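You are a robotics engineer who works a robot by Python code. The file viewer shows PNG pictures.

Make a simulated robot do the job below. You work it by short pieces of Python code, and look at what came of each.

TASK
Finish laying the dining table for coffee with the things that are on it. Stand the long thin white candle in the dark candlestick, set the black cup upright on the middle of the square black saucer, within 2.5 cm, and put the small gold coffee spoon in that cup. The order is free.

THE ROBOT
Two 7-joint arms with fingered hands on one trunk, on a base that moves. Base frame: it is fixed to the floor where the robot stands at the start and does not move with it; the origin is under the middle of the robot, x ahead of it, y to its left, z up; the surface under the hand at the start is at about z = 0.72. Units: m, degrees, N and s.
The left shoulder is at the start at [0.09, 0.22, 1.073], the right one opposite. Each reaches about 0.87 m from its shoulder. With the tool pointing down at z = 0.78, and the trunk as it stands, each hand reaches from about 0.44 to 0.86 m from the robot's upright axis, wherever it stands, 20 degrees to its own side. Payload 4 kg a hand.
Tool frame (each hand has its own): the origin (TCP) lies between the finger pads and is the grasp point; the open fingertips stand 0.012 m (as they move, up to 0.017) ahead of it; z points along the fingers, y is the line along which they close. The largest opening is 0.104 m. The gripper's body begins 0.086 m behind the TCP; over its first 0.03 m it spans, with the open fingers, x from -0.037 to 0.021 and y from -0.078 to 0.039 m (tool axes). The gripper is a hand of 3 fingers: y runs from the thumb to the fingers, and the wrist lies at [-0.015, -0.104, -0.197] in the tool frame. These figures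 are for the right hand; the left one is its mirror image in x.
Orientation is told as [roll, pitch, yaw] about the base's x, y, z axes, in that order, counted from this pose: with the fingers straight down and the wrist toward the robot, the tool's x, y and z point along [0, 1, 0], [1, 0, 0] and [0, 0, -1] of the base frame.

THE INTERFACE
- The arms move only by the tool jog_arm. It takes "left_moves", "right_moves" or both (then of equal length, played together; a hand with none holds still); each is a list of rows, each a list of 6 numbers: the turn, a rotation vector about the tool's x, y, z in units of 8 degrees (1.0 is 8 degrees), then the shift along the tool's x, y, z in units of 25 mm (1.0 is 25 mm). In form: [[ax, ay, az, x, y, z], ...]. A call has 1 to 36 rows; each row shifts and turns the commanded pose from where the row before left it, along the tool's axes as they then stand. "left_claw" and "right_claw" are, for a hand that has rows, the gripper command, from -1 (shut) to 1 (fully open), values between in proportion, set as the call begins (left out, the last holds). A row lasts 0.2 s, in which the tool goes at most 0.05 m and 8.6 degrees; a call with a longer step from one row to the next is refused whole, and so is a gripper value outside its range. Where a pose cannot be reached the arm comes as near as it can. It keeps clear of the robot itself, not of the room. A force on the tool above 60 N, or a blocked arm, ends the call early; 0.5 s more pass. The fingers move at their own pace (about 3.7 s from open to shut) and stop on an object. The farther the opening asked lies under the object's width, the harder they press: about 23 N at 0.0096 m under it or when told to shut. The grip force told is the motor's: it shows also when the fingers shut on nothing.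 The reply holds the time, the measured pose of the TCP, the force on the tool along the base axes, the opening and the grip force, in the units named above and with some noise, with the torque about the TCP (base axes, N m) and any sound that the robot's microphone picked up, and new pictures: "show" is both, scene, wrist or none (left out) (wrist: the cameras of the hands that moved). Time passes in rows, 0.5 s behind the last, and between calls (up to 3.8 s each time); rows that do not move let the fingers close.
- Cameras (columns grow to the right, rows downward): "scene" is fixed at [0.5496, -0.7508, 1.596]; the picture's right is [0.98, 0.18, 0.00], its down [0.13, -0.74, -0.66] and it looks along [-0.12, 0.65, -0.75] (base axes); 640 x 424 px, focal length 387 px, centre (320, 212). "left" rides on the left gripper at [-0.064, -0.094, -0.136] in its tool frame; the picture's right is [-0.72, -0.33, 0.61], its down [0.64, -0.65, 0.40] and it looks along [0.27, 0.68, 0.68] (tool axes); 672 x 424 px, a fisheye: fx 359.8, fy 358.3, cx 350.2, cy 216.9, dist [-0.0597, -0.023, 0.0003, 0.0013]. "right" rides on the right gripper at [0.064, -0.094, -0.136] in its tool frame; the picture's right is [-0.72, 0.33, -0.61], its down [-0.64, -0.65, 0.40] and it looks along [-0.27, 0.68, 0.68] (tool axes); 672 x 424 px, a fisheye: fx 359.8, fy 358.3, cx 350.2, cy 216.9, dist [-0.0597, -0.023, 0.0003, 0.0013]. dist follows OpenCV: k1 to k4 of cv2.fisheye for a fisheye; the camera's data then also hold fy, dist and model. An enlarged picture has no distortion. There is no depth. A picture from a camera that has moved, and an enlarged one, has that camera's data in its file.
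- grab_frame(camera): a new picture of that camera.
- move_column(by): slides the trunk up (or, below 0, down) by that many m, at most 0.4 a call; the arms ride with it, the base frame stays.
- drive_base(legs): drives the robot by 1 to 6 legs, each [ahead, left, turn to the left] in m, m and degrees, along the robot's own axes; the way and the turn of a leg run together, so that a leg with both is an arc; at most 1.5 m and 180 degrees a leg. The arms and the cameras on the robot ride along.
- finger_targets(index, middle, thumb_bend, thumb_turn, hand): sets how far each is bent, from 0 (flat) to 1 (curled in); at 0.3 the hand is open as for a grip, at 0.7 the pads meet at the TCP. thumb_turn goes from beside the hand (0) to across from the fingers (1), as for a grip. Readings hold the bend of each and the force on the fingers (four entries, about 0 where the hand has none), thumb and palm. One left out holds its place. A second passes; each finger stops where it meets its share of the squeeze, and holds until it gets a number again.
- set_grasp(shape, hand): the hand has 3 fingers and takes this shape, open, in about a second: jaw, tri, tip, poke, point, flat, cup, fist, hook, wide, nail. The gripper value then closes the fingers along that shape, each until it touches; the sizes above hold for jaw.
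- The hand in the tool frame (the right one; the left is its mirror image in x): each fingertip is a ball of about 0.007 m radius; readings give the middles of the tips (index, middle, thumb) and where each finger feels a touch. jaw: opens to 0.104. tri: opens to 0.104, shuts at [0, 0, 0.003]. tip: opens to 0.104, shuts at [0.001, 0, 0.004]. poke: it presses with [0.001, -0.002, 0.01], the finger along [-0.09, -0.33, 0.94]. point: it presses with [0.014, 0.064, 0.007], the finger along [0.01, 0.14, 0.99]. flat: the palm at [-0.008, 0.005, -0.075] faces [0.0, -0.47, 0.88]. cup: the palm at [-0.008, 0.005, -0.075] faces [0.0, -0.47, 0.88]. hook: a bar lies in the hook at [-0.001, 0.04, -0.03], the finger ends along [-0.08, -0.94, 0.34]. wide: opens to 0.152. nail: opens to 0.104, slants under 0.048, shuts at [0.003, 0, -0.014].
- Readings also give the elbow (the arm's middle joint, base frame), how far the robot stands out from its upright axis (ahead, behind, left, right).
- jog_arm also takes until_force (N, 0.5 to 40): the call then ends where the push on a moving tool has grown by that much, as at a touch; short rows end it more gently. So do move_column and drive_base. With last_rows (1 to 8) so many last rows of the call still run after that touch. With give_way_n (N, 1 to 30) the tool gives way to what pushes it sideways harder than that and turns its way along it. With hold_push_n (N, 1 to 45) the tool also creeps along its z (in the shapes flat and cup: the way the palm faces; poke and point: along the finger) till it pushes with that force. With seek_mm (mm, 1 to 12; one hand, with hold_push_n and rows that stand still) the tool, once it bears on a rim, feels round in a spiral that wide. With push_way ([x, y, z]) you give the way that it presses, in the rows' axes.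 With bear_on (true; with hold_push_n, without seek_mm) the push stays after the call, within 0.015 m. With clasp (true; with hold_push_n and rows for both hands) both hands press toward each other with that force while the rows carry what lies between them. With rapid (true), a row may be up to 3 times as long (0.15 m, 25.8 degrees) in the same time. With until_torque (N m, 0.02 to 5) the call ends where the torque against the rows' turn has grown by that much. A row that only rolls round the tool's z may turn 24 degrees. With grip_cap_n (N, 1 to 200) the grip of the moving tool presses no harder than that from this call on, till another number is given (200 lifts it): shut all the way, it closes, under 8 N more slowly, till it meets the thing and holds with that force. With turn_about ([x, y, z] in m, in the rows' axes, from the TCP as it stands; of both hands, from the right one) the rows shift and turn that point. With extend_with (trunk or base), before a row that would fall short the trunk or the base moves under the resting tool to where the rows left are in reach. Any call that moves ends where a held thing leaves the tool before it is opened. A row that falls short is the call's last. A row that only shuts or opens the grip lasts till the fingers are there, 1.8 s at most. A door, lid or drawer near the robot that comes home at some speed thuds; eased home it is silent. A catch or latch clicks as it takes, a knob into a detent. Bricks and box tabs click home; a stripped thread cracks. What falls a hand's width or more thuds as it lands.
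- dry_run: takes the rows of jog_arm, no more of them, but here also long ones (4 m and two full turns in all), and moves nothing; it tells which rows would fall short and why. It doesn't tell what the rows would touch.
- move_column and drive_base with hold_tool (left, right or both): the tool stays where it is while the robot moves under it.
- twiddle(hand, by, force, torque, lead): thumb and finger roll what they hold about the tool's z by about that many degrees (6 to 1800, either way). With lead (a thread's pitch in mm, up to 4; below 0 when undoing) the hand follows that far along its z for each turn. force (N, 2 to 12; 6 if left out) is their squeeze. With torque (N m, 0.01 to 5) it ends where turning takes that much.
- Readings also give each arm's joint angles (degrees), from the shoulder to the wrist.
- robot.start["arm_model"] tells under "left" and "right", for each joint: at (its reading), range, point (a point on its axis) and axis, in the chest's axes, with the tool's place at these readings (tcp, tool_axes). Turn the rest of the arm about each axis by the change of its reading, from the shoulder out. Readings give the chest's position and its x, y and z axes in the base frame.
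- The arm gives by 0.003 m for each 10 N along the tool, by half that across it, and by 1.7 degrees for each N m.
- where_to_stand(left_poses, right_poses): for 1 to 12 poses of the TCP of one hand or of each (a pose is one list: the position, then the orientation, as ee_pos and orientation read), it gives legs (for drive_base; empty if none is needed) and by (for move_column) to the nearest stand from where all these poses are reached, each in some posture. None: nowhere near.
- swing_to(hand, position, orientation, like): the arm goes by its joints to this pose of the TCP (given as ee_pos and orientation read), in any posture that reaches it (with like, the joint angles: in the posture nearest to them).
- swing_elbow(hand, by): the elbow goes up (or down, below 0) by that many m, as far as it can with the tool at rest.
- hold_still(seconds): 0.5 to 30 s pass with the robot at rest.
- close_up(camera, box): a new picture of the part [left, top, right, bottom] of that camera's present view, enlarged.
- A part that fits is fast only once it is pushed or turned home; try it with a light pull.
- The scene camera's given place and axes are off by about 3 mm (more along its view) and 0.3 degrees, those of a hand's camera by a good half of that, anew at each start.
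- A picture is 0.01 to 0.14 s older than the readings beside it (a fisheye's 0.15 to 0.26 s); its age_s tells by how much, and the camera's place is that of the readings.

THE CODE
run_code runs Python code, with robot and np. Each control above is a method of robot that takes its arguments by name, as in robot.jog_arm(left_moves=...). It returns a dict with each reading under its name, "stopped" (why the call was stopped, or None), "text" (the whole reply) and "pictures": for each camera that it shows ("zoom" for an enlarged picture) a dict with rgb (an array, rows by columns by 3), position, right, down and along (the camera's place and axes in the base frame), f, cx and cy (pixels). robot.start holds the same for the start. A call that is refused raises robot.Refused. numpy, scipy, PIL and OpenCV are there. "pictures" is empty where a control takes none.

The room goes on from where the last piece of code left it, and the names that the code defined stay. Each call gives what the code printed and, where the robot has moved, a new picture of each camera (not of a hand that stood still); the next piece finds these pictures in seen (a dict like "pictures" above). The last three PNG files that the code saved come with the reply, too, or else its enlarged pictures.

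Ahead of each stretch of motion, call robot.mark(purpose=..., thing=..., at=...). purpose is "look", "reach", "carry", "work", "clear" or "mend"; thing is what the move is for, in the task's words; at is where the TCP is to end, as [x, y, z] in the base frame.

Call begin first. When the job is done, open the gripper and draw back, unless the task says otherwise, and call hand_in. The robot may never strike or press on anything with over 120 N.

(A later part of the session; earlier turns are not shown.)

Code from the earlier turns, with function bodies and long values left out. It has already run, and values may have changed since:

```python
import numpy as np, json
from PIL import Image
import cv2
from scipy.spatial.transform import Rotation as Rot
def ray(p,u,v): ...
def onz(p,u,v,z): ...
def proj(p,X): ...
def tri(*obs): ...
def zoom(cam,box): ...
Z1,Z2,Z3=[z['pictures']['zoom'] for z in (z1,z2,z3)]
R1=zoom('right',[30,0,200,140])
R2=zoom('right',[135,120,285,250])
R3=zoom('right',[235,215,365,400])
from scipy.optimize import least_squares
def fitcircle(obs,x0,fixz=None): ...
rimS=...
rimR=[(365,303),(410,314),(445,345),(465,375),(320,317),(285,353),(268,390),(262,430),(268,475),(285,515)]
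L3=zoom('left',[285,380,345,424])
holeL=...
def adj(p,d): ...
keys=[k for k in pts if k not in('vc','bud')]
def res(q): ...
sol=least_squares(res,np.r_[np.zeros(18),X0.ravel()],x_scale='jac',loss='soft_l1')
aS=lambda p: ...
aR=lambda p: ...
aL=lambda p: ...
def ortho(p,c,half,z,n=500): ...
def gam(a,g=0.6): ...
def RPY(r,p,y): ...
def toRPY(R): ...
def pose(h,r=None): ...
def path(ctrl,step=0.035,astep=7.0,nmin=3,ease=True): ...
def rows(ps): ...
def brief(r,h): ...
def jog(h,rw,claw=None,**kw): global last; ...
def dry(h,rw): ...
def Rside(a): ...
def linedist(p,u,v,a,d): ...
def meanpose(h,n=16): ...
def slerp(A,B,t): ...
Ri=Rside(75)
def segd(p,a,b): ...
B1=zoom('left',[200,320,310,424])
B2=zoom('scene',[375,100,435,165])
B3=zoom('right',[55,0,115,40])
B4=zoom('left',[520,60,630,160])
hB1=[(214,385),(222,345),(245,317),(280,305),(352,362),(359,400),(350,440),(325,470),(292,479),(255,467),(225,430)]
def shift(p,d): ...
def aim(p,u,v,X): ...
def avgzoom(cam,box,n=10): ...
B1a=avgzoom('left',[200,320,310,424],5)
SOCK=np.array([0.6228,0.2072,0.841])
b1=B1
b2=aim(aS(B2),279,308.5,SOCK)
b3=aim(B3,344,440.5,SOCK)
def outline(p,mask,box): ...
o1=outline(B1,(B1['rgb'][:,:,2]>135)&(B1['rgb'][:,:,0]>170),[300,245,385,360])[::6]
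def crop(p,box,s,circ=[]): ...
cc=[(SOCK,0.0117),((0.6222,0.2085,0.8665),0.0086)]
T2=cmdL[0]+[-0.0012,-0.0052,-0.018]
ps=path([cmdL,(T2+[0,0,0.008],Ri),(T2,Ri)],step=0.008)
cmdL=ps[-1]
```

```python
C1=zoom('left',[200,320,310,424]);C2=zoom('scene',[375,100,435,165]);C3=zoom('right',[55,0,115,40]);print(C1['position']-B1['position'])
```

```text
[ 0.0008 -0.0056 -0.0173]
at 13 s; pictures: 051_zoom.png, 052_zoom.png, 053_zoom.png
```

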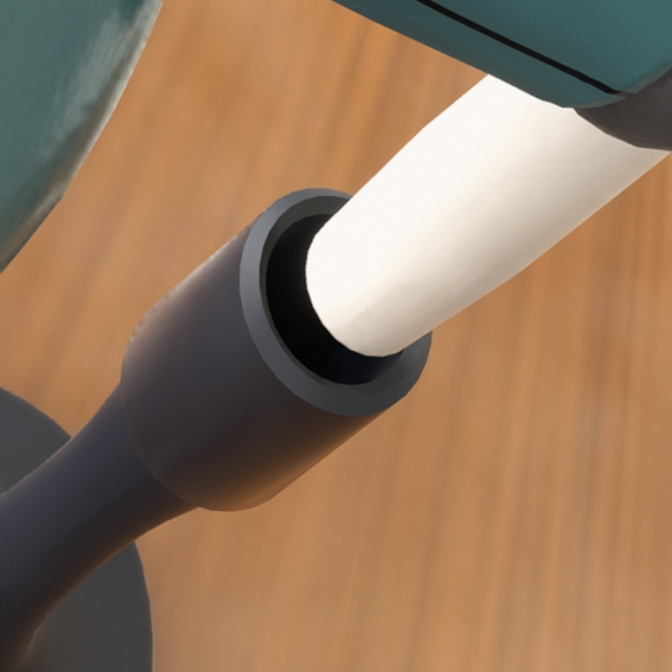

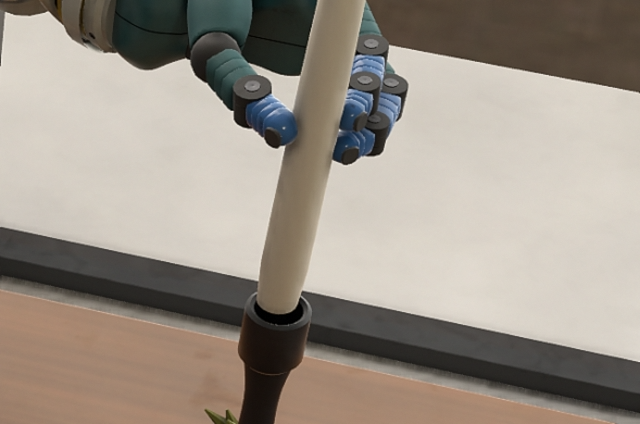

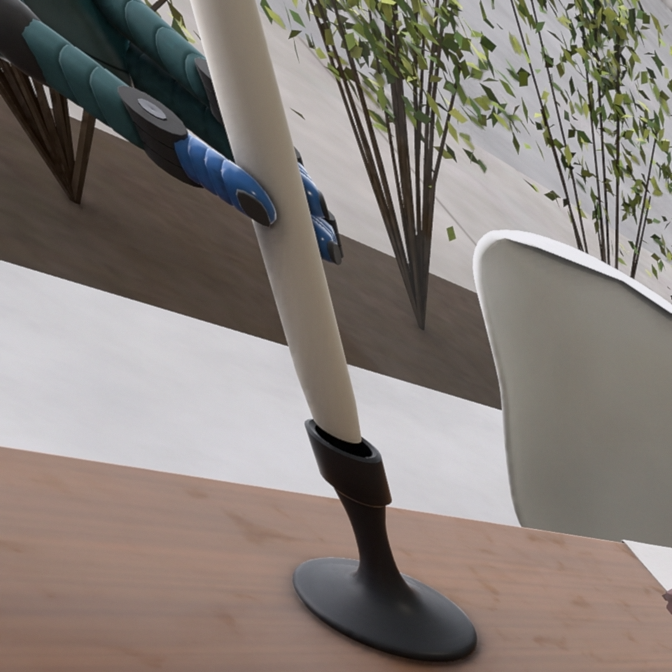

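```python
ps=path([cmdL,(cmdL[0]+[0,-0.0004,-0.044],Ri)],step=0.003,ease=False)
r=jog('left',rows(ps),until_force=4)
C1=zoom('left',[200,280,350,424]);C2=zoom('scene',[360,70,450,190]);C3=zoom('right',[55,0,115,40])
```

```text
t 16.3 stopped stopped in row 12 (left hand): the force on the tool changed by as much as was asked; the commanded pose now lies on the row's line, as far along as the tool got
  ee_pos [0.623, 0.2111, 0.9157]
  orientation [-90.1, -0.2, 14.9]
  ft_force [0.1, 0.7, 1.4]
  moment [-0.02, -0.04, 0.01]
  opening 0.013
  grip_force 20.0
  finger forces [11.3, 8.4, 0.0, 0.0, 18.8, 0.0]
  fingertips [[-0.0064, 0.0136, 0.0041], [0.011, 0.0136, 0.0041], [-0.0009, -0.0164, 0.0017]]
  joint angles [15.4, 13.1, 19.8, 101.4, 77.6, -57.5, 35.6]
  elbow [0.1891, 0.3007, 0.77]
 * left_touch [[-0.0068, 0.0084, 0.0038], [0.0113, 0.0086, 0.0041], [-0.0006, -0.0109, 0.0032]]
 * left joints allow a turn about the tool's z of [120.0, -170.0]
 * stopped in row 12 (left hand) the force on the tool changed by as much as was asked; the commanded pose now lies on the row's line, as far along as the tool got
  chest [0.0004, -0.0005, 1.0577]
at 16 s; pictures: scene, left, 055_zoom.png, 056_zoom.png, 057_zoom.png
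```

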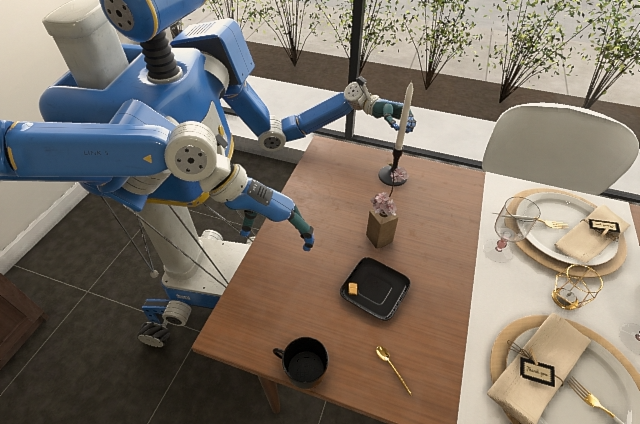

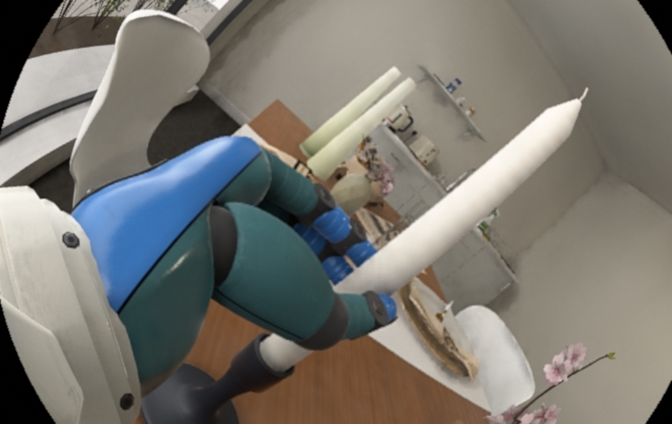

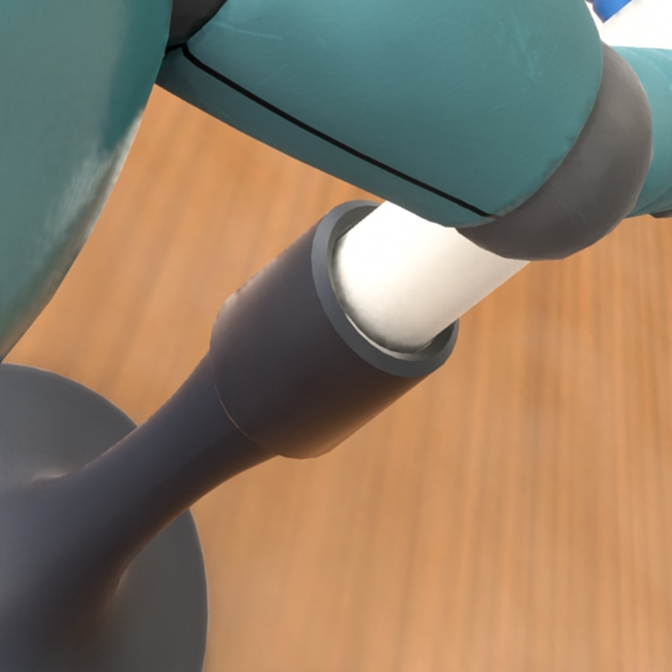

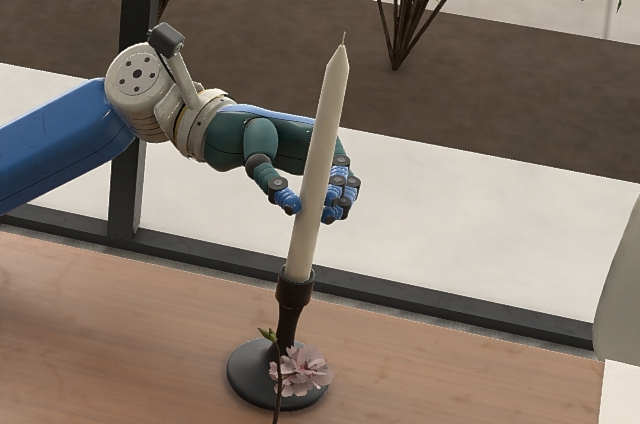

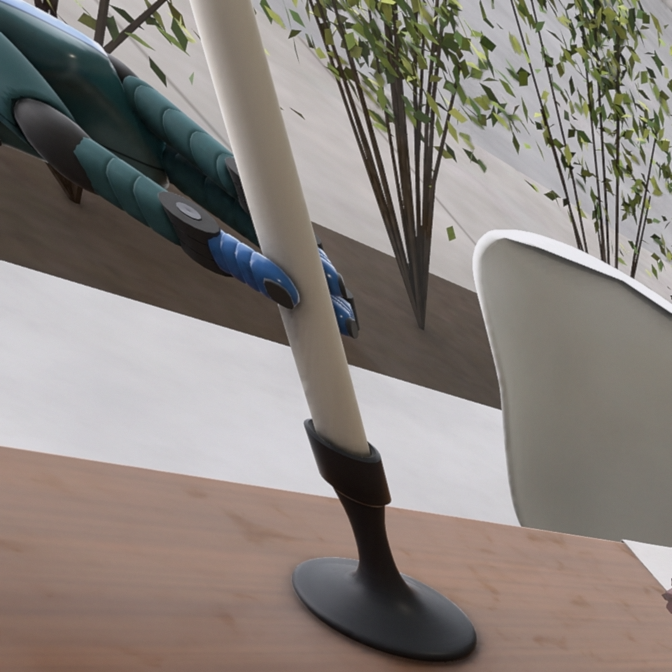

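```python
robot.mark(purpose='work',thing='long thin white candle',at=[0.623,0.211,0.914])
r=jog('left',[[0,0,0,0.001/0.025,0,0]]*6,until_force=7)
print(r['text'][:600])
C1b=zoom('left',[200,280,350,424])
```

```text
t 18.3 stopped stopped in row 6 (left hand): the force on the tool changed by as much as was asked; the commanded pose now lies on the row's line, as far along as the tool got
  ee_pos [0.6231, 0.2106, 0.9154]
  orientation [-90.1, -0.5, 14.9]
  ft_force [0.5, 0.0, 2.4]
  moment [0.03, -0.06, 0.03]
  opening 0.013
  grip_force 20.0
  finger forces [11.6, 8.0, 0.0, 0.1, 19.0, 0.0]
  fingertips [[-0.0064, 0.0136, 0.0041], [0.011, 0.0136, 0.0041], [-0.0009, -0.0164, 0.0017]]
  joint angles [15.4, 13.1, 19.7, 101.3, 77.7, -57.4, 35.5]
  elbow [0.1891, 0.3007, 0.77]
 * left_touch [[-0.0058, 0.008, 0.0042], [0.0109, 0.0081, 0.0038], [-0.001, -0.0107, 0.003]]
 * left joints allow a turn about the tool's z of [120.0, -170.0]
 * stopped in row 6 (left hand) the force on the tool changed by as much as was asked; the commanded pose now lies on the row's line, as far along as the tool got
  chest [0.0015, -0.0016, 1.0578]
clock: 18.3
left_ee_pos: [0.6231, 0.2106, 0.9154]
left_orientation: [-90.1, -0.5, 14.9]
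left_ft_force: [0.5, 0.0, 2.4]
left_moment: [0.03, -0.06, 0.03]
left_opening: 0.013
left_grip_force: 20.0
left_shape: jaw
left_bend: [0.66, 0.65, 0.64, 1.0]
left_finger forces: [11.6, 8.0, 0.0, 0.1, 19.0, 0.0]
left_fingertips: [[-0.0064, 0.0136, 0.0041], [0.011, 0.0136, 0.0041], [-0.0009, -0.0164, 0.0017]]
left_touch: [[-0.0058, 0.008, 0.0042], [0.0109, 0.0081, 0.0038], [-0.001, -0.0107, 0.003]]
left_joint angles: [15.4, 13.1, 19.7, 101.3, 77.7, -57.4, 35.5]
left_elbow: [0.1891, 0.3007, 0.77]
right_ee_pos:
at 18 s; pictures: scene, 060_zoom.png
```

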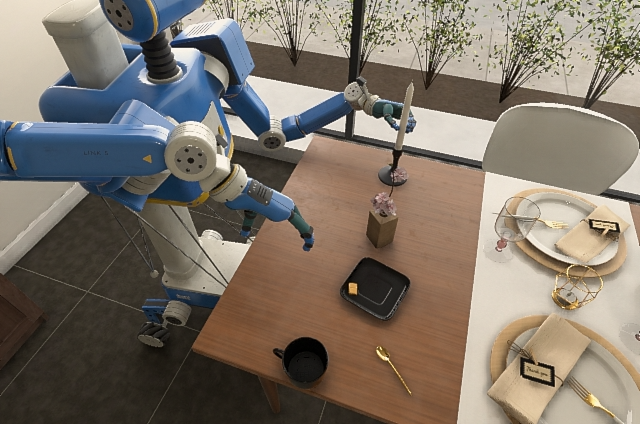

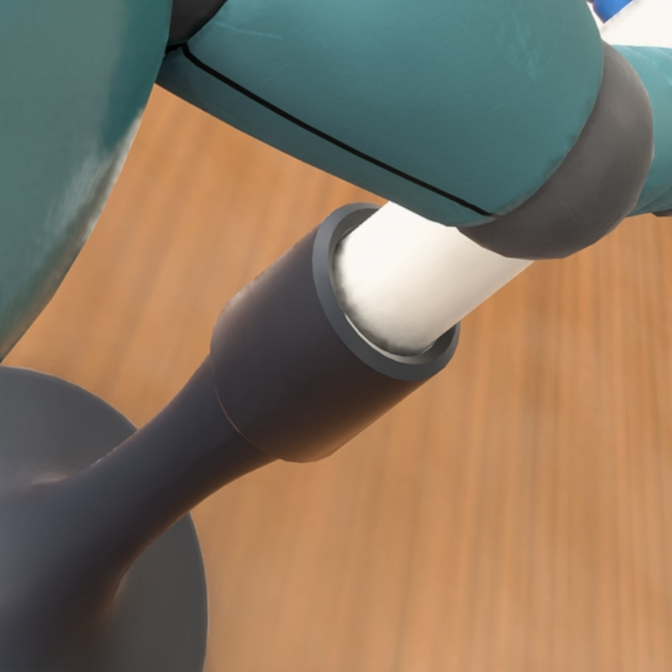

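```python
pc=np.array([cmdL[0][0],cmdL[0][1],0.9135])
end=pc-0.12*Ri[:,2]+[-0.04,0,0.04]
ps=path([(pc,Ri),(pc-0.07*Ri[:,2],Ri),(end,Ri)],step=0.03)
rw=[[0]*6]*5+rows(ps);dry('left',rw)
robot.mark(purpose='clear',thing='long thin white candle',at=[float(x) for x in end])
r=jog('left',rw,claw=1)
C2=zoom('scene',[360,70,450,190]);C3=zoom('right',[30,0,200,140])
```

```text
every row is in reach
left fingertips at the last pose, as now bent (base frame): [[0.566, 0.326, 0.959], [0.566, 0.326, 0.942], [0.538, 0.32, 0.954]]
t 22.5 stopped None
  ee_pos [0.5533, 0.3273, 0.9519]
  orientation [-90.0, -0.1, 14.9]
  ft_force [0.3, -0.2, -0.6]
  moment [0.0, 0.02, 0.0]
  opening 0.0974
  grip_force 0.0
  finger forces [0.0, 0.0, 0.0, 0.0, 0.0, 0.0]
  fingertips [[-0.0061, 0.0563, 0.0037], [0.0109, 0.0591, 0.0034], [0.0002, -0.0596, 0.0007]]
  joint angles [9.4, 23.9, 33.1, 104.8, 91.6, -67.7, 37.8]
  elbow [0.1533, 0.3688, 0.7781]
 * left joints allow a turn about the tool's z of [120.0, -160.0]
  chest [0.0019, 0.0009, 1.0578]
at 23 s; pictures: scene, left, 064_zoom.png, 065_zoom.png
```

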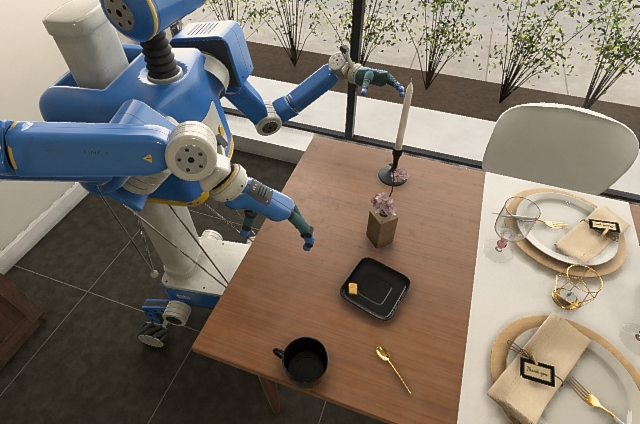

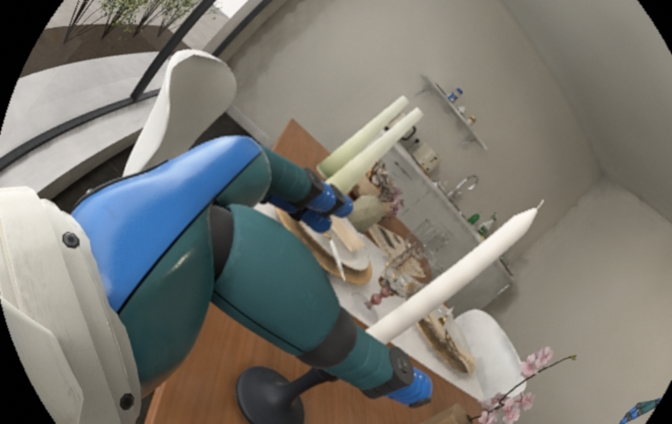

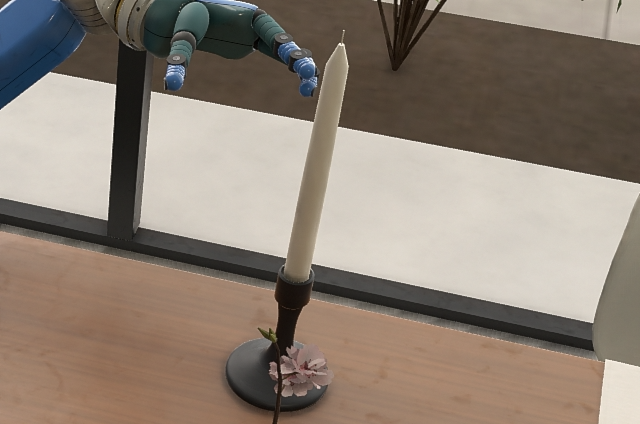

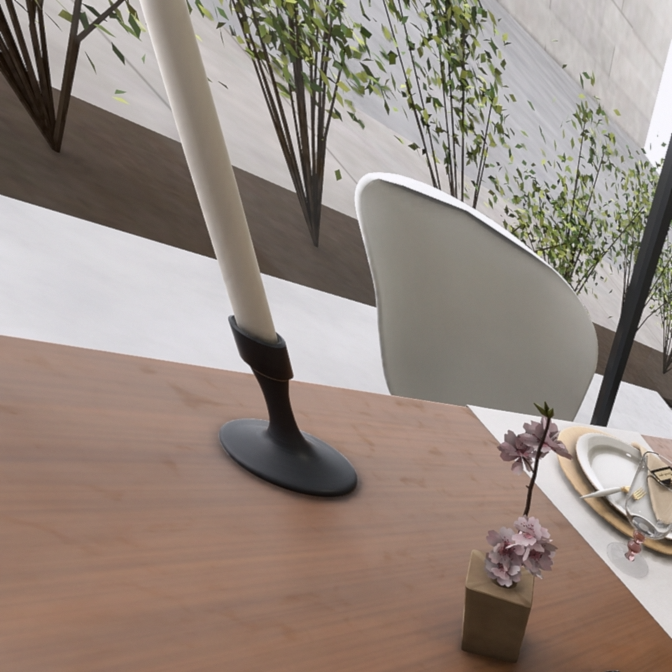

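```python
def res2(q):
    X=q[18:].reshape(-1,3)
    return res(q)+list((X[keys.index('top')]-SOCK)/0.0007)
sol2=least_squares(res2,sol.x,x_scale='jac')
D=sol2.x[:18].reshape(3,6);print(D)
PT=dict(zip(keys,sol2.x[18:].reshape(-1,3)))
for k in keys: print(k,PT[k])
cr,e=fitcircle([(aS(Z2),rimS),(aR(R3),rimR)],[0.47,-0.46,0.048,0.8]);print('cup',cr,e)
def Rtilt(yaw,th): return RPY(0,0,yaw)@Rot.from_rotvec([0,-np.radians(th),0]).as_matrix()
print(Rtilt(40,50))
pr,Rr=pose('right')
CUP=np.array([cr[0],cr[1],cr[3]-0.012]);SAU=np.array([0.605,-0.227,CUP[2]+0.005])
for y1,y2 in ((-40,25),(35,5)):
    dry('right',rows([(pr,Rr),(CUP+[0,0,.08],RPY(0,0,y1)),(CUP,RPY(0,0,y1)),(CUP+[0,0,.06],RPY(0,0,y1)),(SAU+[0,0,.06],RPY(0,0,y2)),(SAU,RPY(0,0,y2)),(SAU+[0,0,.07],RPY(0,0,y2)),(np.array([.675,-.44,.83]),RPY(0,0,40)),(np.array([.675,-.44,.715]),RPY(0,0,40)),(np.array([.675,-.44,.83]),RPY(0,0,40)),(np.array([.628,-.253,.89]),Rtilt(40,55)),(np.array([.628,-.253,.79]),Rtilt(40,55))]))
```

```text
[[ 0.0009  0.0008  0.0004  0.1211 -0.1809  0.1735]
 [-0.0001  0.0008 -0.     -0.0685 -0.0908 -0.0416]
 [-0.0006 -0.0013  0.0001  0.0637  0.1626 -0.0236]]
top [0.6229 0.2072 0.841 ]
wick [ 0.6853 -0.0377  0.7305]
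send [ 0.6999 -0.4696  0.725 ]
sneck [ 0.6441 -0.4037  0.7277]
sw1 [ 0.5535 -0.2244  0.7324]
sw2 [ 0.5562 -0.2536  0.7349]
sw3 [ 0.5369 -0.2552  0.7355]
sw4 [ 0.5341 -0.2262  0.7326]
ctip [ 0.6855 -0.0265  0.7265]
cloth [0.924 0.283 0.722]
v1 [ 0.5597 -0.053   0.827 ]
v2 [ 0.5927 -0.0982  0.8289]
thorn [ 0.6082 -0.0584  0.9342]
cup [ 0.4689 -0.4566  0.0485  0.7861] 0.000822447609379634
[[-0.4132  0.766   0.4924]
 [ 0.4924  0.6428 -0.5868]
 [-0.766   0.     -0.6428]]
every row is in reach
right fingertips at the last pose, as now bent (base frame): [[0.671, -0.215, 0.785], [0.678, -0.222, 0.798], [0.583, -0.292, 0.79]]
every row is in reach
right fingertips at the last pose, as now bent (base frame): [[0.671, -0.215, 0.785], [0.678, -0.222, 0.798], [0.583, -0.292, 0.79]]
at 25 s; pictures: scene
```

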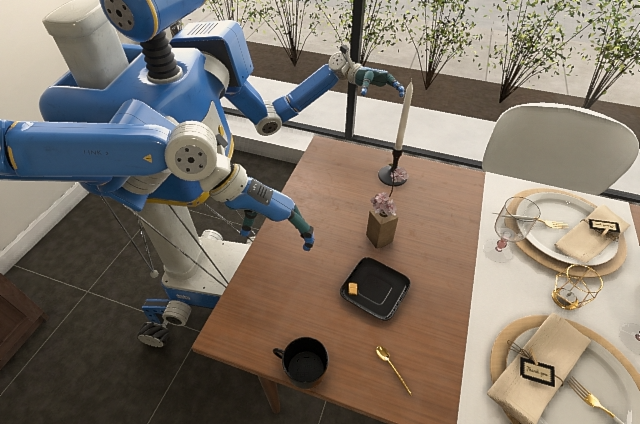

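```python
Rc=RPY(0,0,25)
robot.mark(purpose='reach',thing='black cup',at=[float(x) for x in CUP])
last=robot.set_grasp(shape='wide',hand='right');brief(last,'right')
pr,Rr=pose('right')
ps=path([(pr,Rr),(CUP+[0,0,0.13],Rc),(CUP+[0,0,0.035],Rc)],step=0.035)
r=jog('right',rows(ps),claw=0.62);cmdR=ps[-1];print(cmdR[0])
```

```text
t 26.1 stopped None
  ee_pos [0.3965, -0.3392, 1.0399]
  orientation [0.0, 0.1, 0.0]
  ft_force [-0.6, -0.3, 0.1]
  moment [0.02, 0.01, 0.04]
  opening 0.1502
  grip_force 0.1
  finger forces [0.1, 0.0, 0.1, 0.1, 0.0, 0.0]
  fingertips [[0.0058, 0.0819, -0.0133], [-0.0107, 0.0808, -0.011], [-0.0006, -0.0829, -0.0138]]
  joint angles [46.8, 140.4, -32.6, 135.2, 117.7, -46.8, 29.1]
  elbow [-0.0146, -0.4476, 1.2695]
  chest [0.002, 0.0009, 1.0578]
t 29.5 stopped None
  ee_pos [0.4669, -0.4566, 0.8097]
  orientation [0.1, 0.1, 25.0]
  ft_force [0.7, -1.0, 0.4]
  moment [0.0, -0.01, 0.04]
  opening 0.1227
  grip_force 0.1
  finger forces [0.0, 0.0, 0.0, 0.0, 0.1, 0.0]
  fingertips [[0.0054, 0.068, -0.0026], [-0.0113, 0.0688, -0.0026], [-0.0005, -0.0692, -0.004]]
  joint angles [44.3, 111.2, -70.6, 109.7, 124.7, -26.3, -33.3]
  elbow [0.0957, -0.5262, 1.1631]
 * right joints allow a turn about the tool's z of [0.0, -160.0]
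  chest [0.0018, -0.0004, 1.0579]
[ 0.4689 -0.4566  0.8091]
at 30 s; pictures: scene, right
```

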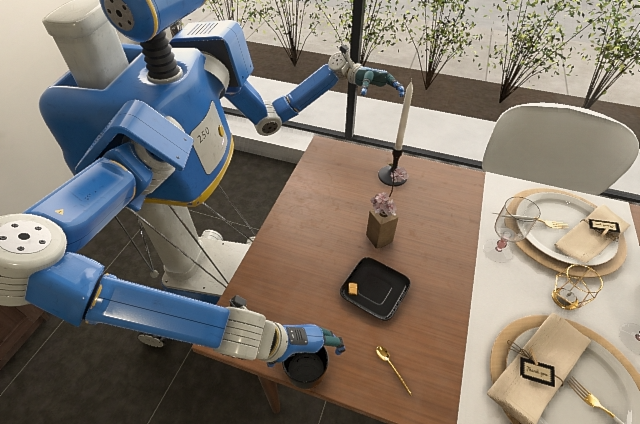

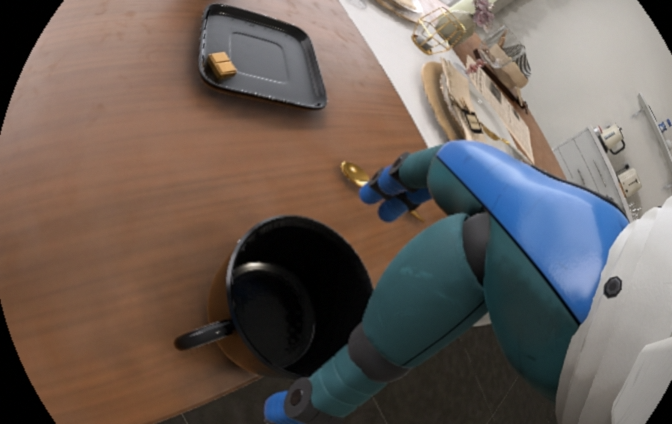

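```python
E1=zoom('right',[200,150,480,424]);E2=zoom('scene',[245,300,365,400])
```

```text
at 32 s; pictures: 073_zoom.png, 074_zoom.png
```

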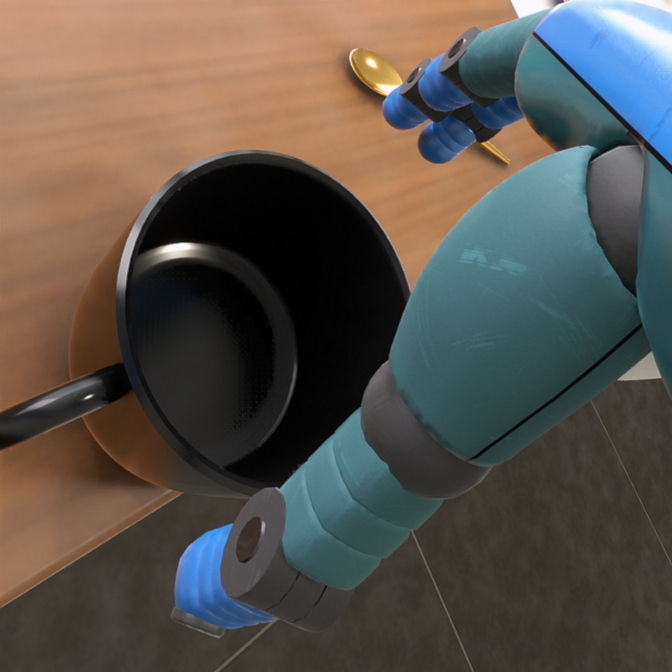

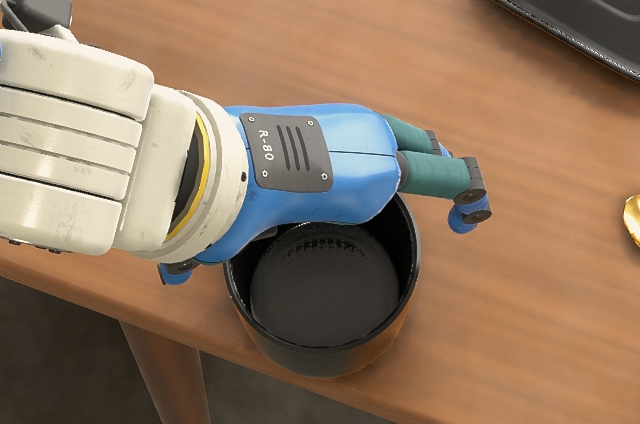

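```python
rimE=[(116,290),(128,235),(160,188),(205,159),(250,150),(300,161),(350,195),(385,240),(410,290),(120,345),(140,408),(180,462),(230,490)]
for z in (0.784,0.786,0.788,0.79): print(z,fitcircle([(E1,rimE)],[0.47,-0.46,0.048],z))
print(fitcircle([(E1,rimE),(aS(Z2),rimS),(R3,rimR)],[0.47,-0.46,0.048,0.787]))
pr,Rr=pose('right');print(E1['position'],pr+Rr@[0.064,-0.094,-0.136])
E3=zoom('right',[190,0,335,120])
ims=[gam(ortho(p,(0.6,-0.228),0.1,0.737)) for p in (aS(Z3),aR(R2),E3)]
for i in ims:
    cv2.drawMarker(i,(250,250),(255,0,0),cv2.MARKER_CROSS,20); cv2.circle(i,(250,250),int(0.043*2500),(0,255,0),1)
Image.fromarray(np.hstack(ims)).save('o.png');Image.fromarray(gam(E3['rgb'])).save('o2.png')
```

```text
0.784 (array([ 0.4685, -0.4557,  0.0481]), np.float64(0.0008977740784767152))
0.786 (array([ 0.4671, -0.4555,  0.0475]), np.float64(0.0008866146512983078))
0.788 (array([ 0.4657, -0.4553,  0.0469]), np.float64(0.0008754554405409898))
0.79 (array([ 0.4644, -0.455 ,  0.0463]), np.float64(0.0008642964185166871))
(array([ 0.4687, -0.4564,  0.0484,  0.7846]), np.float64(0.001935878084319477))
[ 0.3566 -0.4386  0.9449] [ 0.355  -0.4384  0.946 ]
at 34 s; pictures: o.png, o2.png
```

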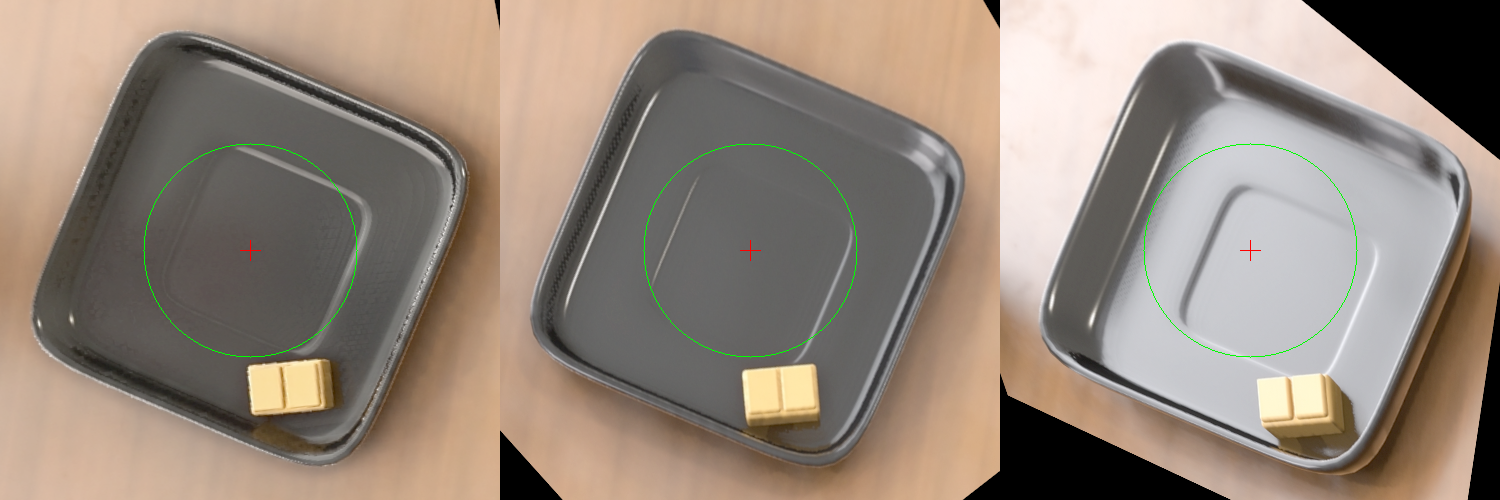

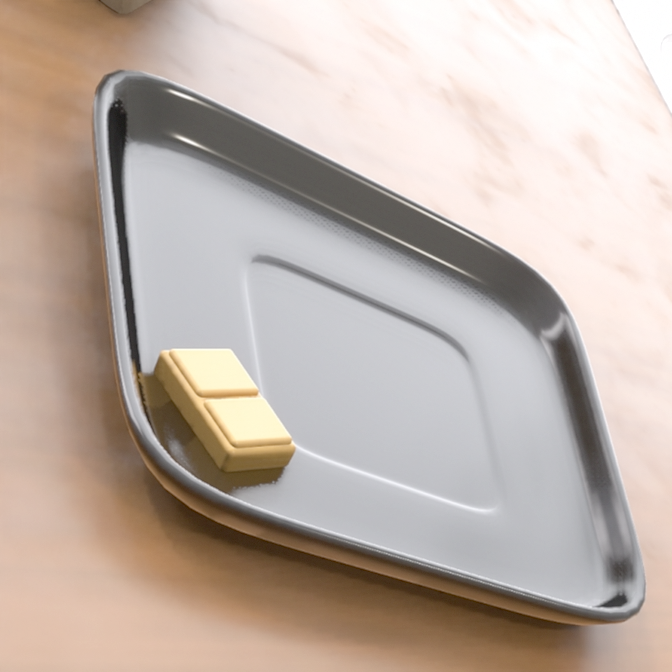

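```python
Cg=np.array([0.4689,-0.4555,0.774])
robot.mark(purpose='reach',thing='black cup',at=[float(x) for x in Cg])
ps=path([cmdR,(Cg,Rc)],step=0.014)
r=jog('right',rows(ps));cmdR=ps[-1]
if r['stopped'] is None and max(r['right_finger forces'])<1:
    r=jog('right',[[0]*6]*6,claw=-1,grip_cap_n=15)
E1=zoom('right',[170,100,480,424]);E2=zoom('scene',[245,300,365,400])
```

```text
t 35.0 stopped None
  ee_pos [0.4678, -0.4545, 0.7752]
  orientation [0.2, 0.2, 25.1]
  ft_force [-0.2, 0.6, -0.9]
  moment [0.02, -0.02, -0.01]
  opening 0.1227
  grip_force 0.1
  finger forces [0.0, 0.0, 0.1, 0.1, 0.0, 0.0]
  fingertips [[0.0054, 0.068, -0.0026], [-0.0113, 0.0688, -0.0026], [-0.0005, -0.0692, -0.004]]
  joint angles [41.9, 107.8, -72.1, 108.5, 122.8, -22.3, -33.6]
  elbow [0.107, -0.5337, 1.1476]
 * right joints allow a turn about the tool's z of [0.0, -160.0]
  chest [0.002, -0.0004, 1.0579]
t 37.7 stopped None
  ee_pos [0.4701, -0.4527, 0.7785]
  orientation [0.2, -0.5, 25.0]
  ft_force [2.6, 1.1, 3.1]
  moment [0.18, -0.21, -0.05]
  opening 0.0924
  grip_force 15.0
  finger forces [16.8, 7.4, 0.0, 0.1, 18.8, 0.0]
  fingertips [[0.0059, 0.0569, 0.0027], [-0.0118, 0.0512, 0.0048], [0.0004, -0.0542, 0.0032]]
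  joint angles [41.9, 107.9, -72.0, 108.6, 123.5, -22.0, -34.0]
  elbow [0.1081, -0.5346, 1.1467]
 * left_mean force [0.18, -0.01, -0.27]
 * right_mean force [0.33, 0.1, 1.01]
 * right_touch [[0.0075, 0.0478, -0.0068], [-0.0099, 0.0468, 0.0035], [0.0008, -0.0482, -0.0103]]
 * right joints allow a turn about the tool's z of [0.0, -160.0]
  chest [0.0012, -0.0004, 1.0581]
at 38 s; pictures: scene, right, 078_zoom.png, 079_zoom.png
```

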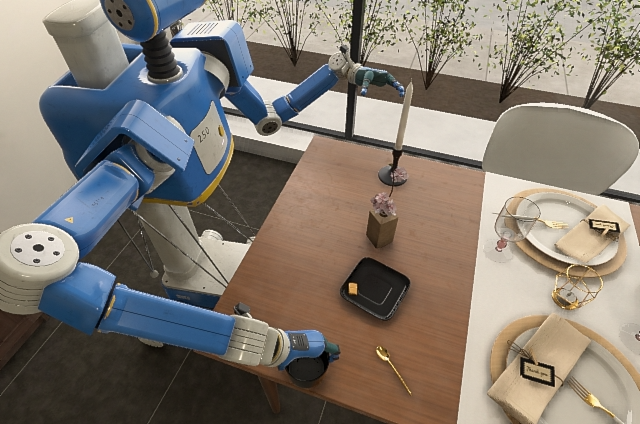

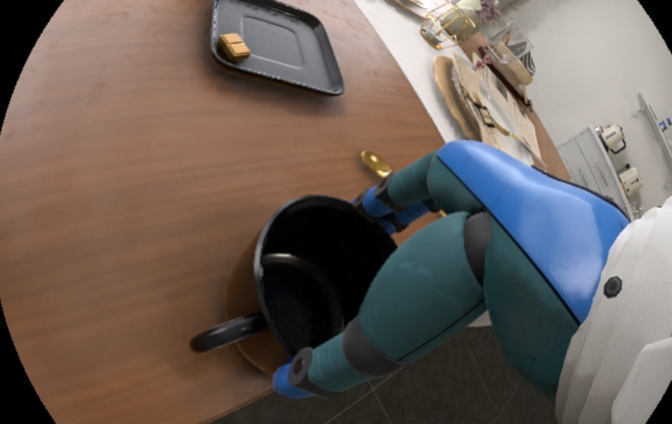

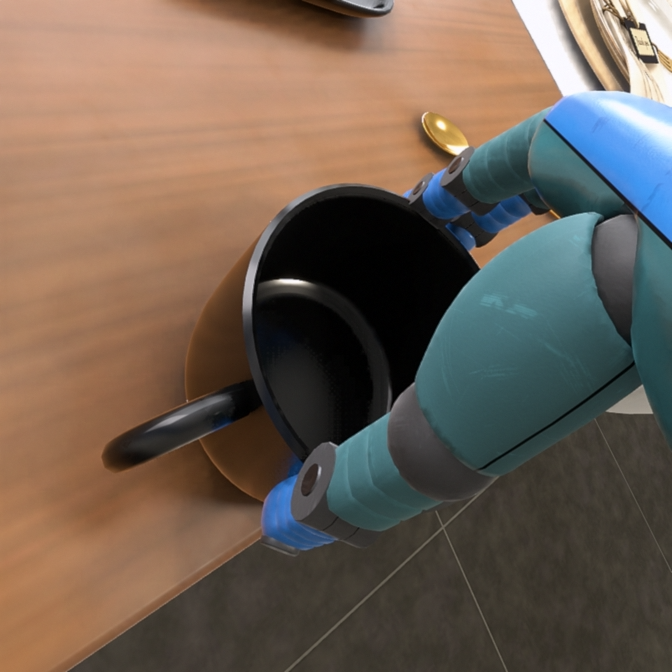

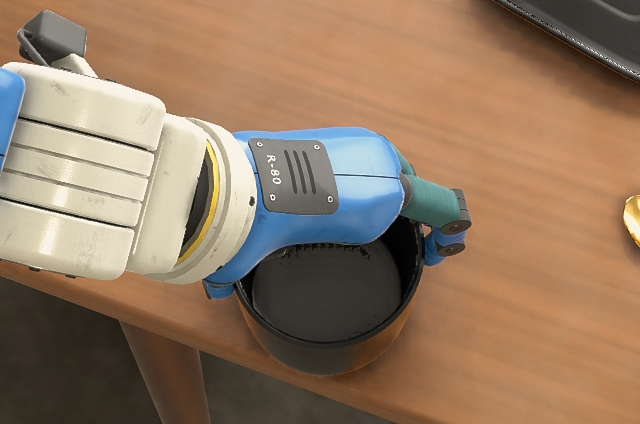

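```python
robot.mark(purpose='carry',thing='black cup',at=[0.605,-0.227,0.781])
ps=path([cmdR,(Cg+[0,0,0.02],Rc),(Cg+[0.004,0.008,0.04],Rc)],step=0.012)
r=jog('right',rows(ps));cmdR=ps[-1]
E1b=zoom('right',[170,100,480,424]);E2=zoom('scene',[245,300,365,400])
```

```text
t 39.6 stopped None
  ee_pos [0.4708, -0.4471, 0.8147]
  orientation [0.1, 0.3, 25.1]
  ft_force [0.3, 0.2, -1.1]
  moment [0.01, -0.01, 0.04]
  opening 0.0898
  grip_force 15.2
  finger forces [13.5, 7.3, 0.1, 0.1, 19.9, 0.0]
  fingertips [[0.0061, 0.0552, 0.0038], [-0.0115, 0.0495, 0.0034], [-0.0006, -0.0543, 0.0024]]
  joint angles [44.3, 110.9, -69.0, 110.9, 120.9, -26.8, -28.5]
  elbow [0.0952, -0.5309, 1.1601]
 * right_touch [[0.0068, 0.0463, -0.006], [-0.0096, 0.0455, 0.0046], [-0.0002, -0.0495, -0.0105]]
 * right joints allow a turn about the tool's z of [0.0, -160.0]
  chest [0.0024, -0.0015, 1.0592]
at 40 s; pictures: scene, right, 082_zoom.png, 083_zoom.png
```

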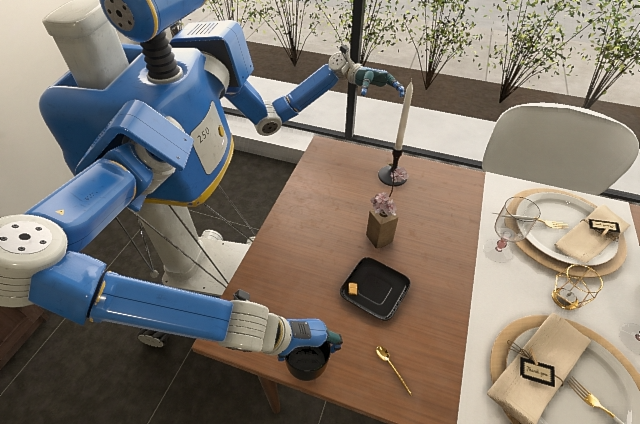

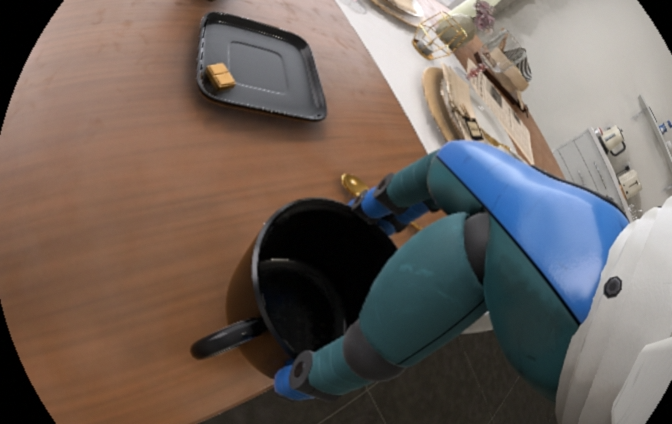

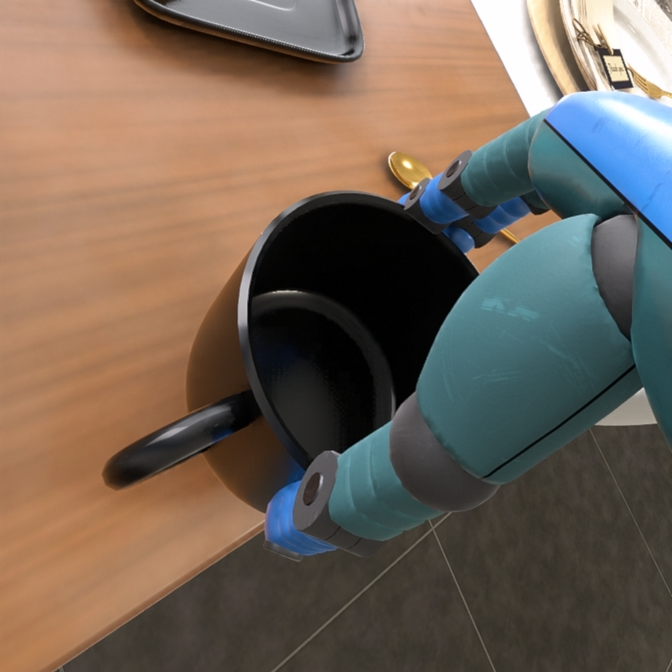

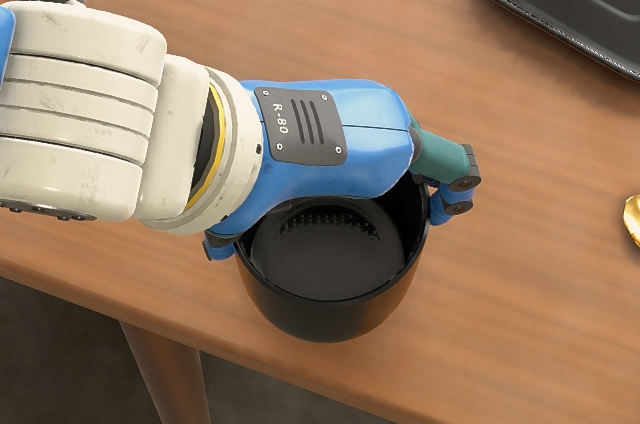

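```python
Rp=RPY(0,0,8);Pp=np.array([0.607,-0.2268,0.801])
ps=path([cmdR,(np.array([0.50,-0.40,0.83]),slerp(Rc,Rp,0.2)),(Pp+[-0.004,-0.006,0.03],Rp),(Pp,Rp)],step=0.026)
r=jog('right',rows(ps));cmdR=ps[-1]
F1=zoom('right',[150,110,470,424]);F2=zoom('scene',[320,230,440,330])
```

```text
t 45.0 stopped None
  ee_pos [0.6057, -0.2273, 0.8031]
  orientation [0.2, -0.1, 7.9]
  ft_force [0.4, 1.0, -2.3]
  moment [0.02, -0.02, 0.0]
  opening 0.09
  grip_force 15.2
  finger forces [13.1, 7.5, 0.0, 0.0, 19.6, 0.1]
  fingertips [[0.0048, 0.0549, 0.0042], [-0.0115, 0.0495, 0.0034], [-0.0001, -0.055, 0.0028]]
  joint angles [59.4, 70.8, -64.3, 108.8, 55.5, -56.7, 52.7]
  elbow [0.2759, -0.4784, 1.0486]
 * right_touch [[0.0059, 0.0471, -0.0057], [-0.0094, 0.046, 0.0039], [0.0008, -0.0489, -0.0107]]
 * right joints allow a turn about the tool's z of [140.0, -190.0]
  chest [0.0018, 0.0004, 1.0567]
at 45 s; pictures: scene, right, 086_zoom.png, 087_zoom.png
```

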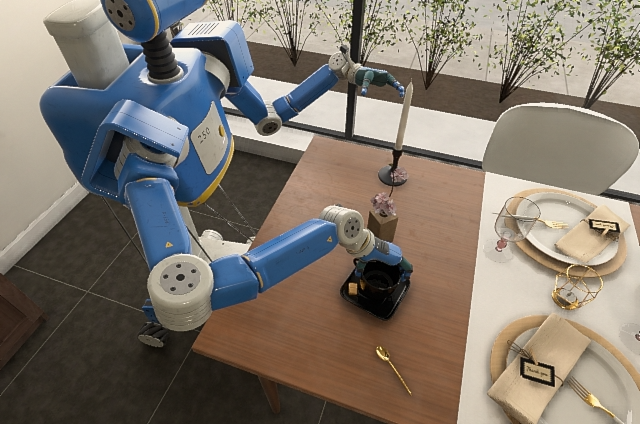

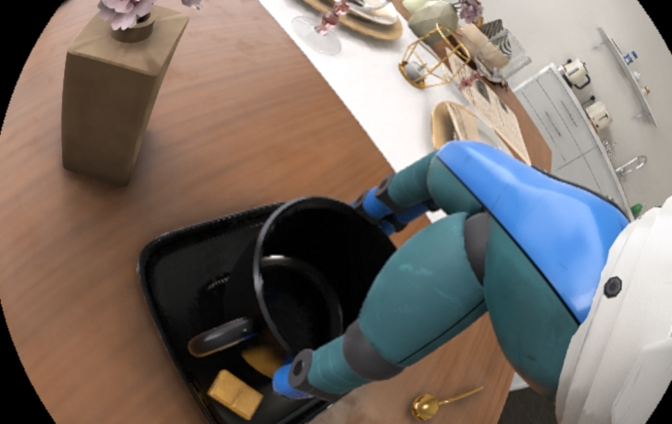

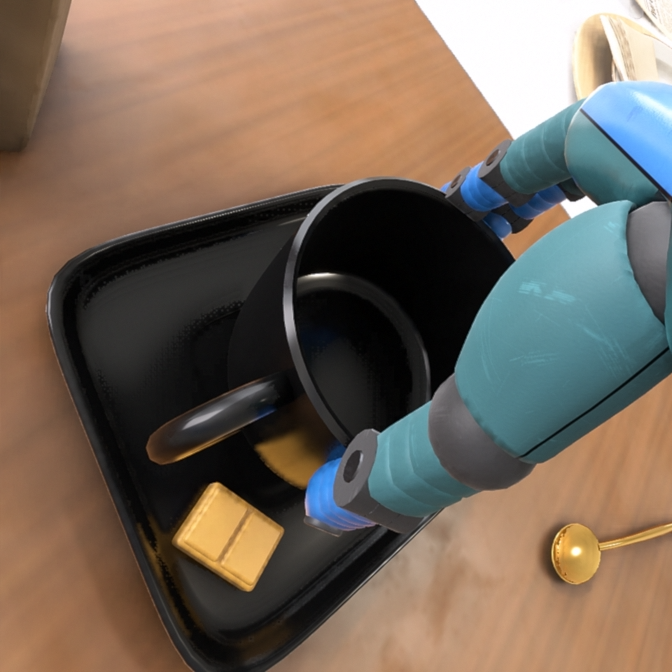

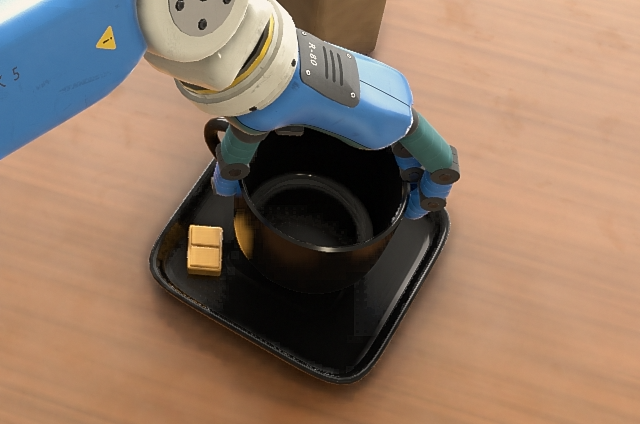

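```python
rF1=[(283,295),(292,245),(315,205),(350,183),(385,177),(430,186),(510,250),(290,350),(312,405)]
rF2=[(243,199),(265,228),(295,246),(330,253),(365,246),(395,225),(409,193)]
print(fitcircle([(F1,rF1),(aS(F2),rF2)],[0.6,-0.227,0.048,0.81]))
for uv,z in (((218,482),0.7324),((285,529),0.735)): print('sweet',onz(F1,*uv,z))
for z in (0.748,0.752,0.756):
    print(z,fitcircle([(F1,[(255,448),(275,472),(302,488),(229,385),(228,350)]),(aS(F2),[(280,287),(315,294),(352,286)])],[0.6,-0.227,0.04],z))
```

```text
(array([ 0.6055, -0.2283,  0.0481,  0.8091]), np.float64(0.0014301398515691802))
sweet [ 0.5551 -0.2238  0.7324]
sweet [ 0.557  -0.2514  0.735 ]
0.748 (array([ 0.6041, -0.2292,  0.0401]), np.float64(0.000916591023390402))
0.752 (array([ 0.6044, -0.2294,  0.0416]), np.float64(0.000642929653739327))
0.756 (array([ 0.6046, -0.2297,  0.0432]), np.float64(0.0009330004037540265))
at 45 s; pictures: none, as the robot has not moved
```

```python
ps=path([cmdR,(Pp+[0.001,0.0015,-0.012],Rp),(Pp+[0.001,0.0015,-0.028],Rp)],step=0.003,ease=False)
r=jog('right',rows(ps),until_force=3)
F1=zoom('right',[150,110,470,424]);F2=zoom('scene',[320,230,440,330])
```

```text
t 49.6 stopped stopped in row 9 (right hand): the force on the tool changed by as much as was asked; the commanded pose now lies on the row's line, as far along as the tool got
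  ee_pos [0.6065, -0.2251, 0.7846]
  orientation [0.2, -0.2, 8.0]
  ft_force [-0.3, -0.3, -0.7]
  moment [0.03, -0.08, -0.04]
  opening 0.0914
  grip_force 15.0
  finger forces [10.0, 8.4, 0.1, 0.1, 17.6, 0.0]
  fingertips [[0.0059, 0.0561, 0.0037], [-0.0119, 0.051, 0.0035], [-0.0004, -0.053, 0.0025]]
  joint angles [57.7, 69.3, -64.8, 107.8, 52.9, -55.5, 53.5]
  elbow [0.2795, -0.4777, 1.0375]
 * right_touch [[0.0069, 0.0478, -0.006], [-0.0087, 0.0471, 0.0043], [0.0011, -0.0473, -0.0112]]
 * right joints allow a turn about the tool's z of [140.0, -190.0]
 * stopped in row 9 (right hand) the force on the tool changed by as much as was asked; the commanded pose now lies on the row's line, as far along as the tool got
  chest [0.0015, 0.0005, 1.0567]
at 50 s; pictures: scene, right, 090_zoom.png, 091_zoom.png
```

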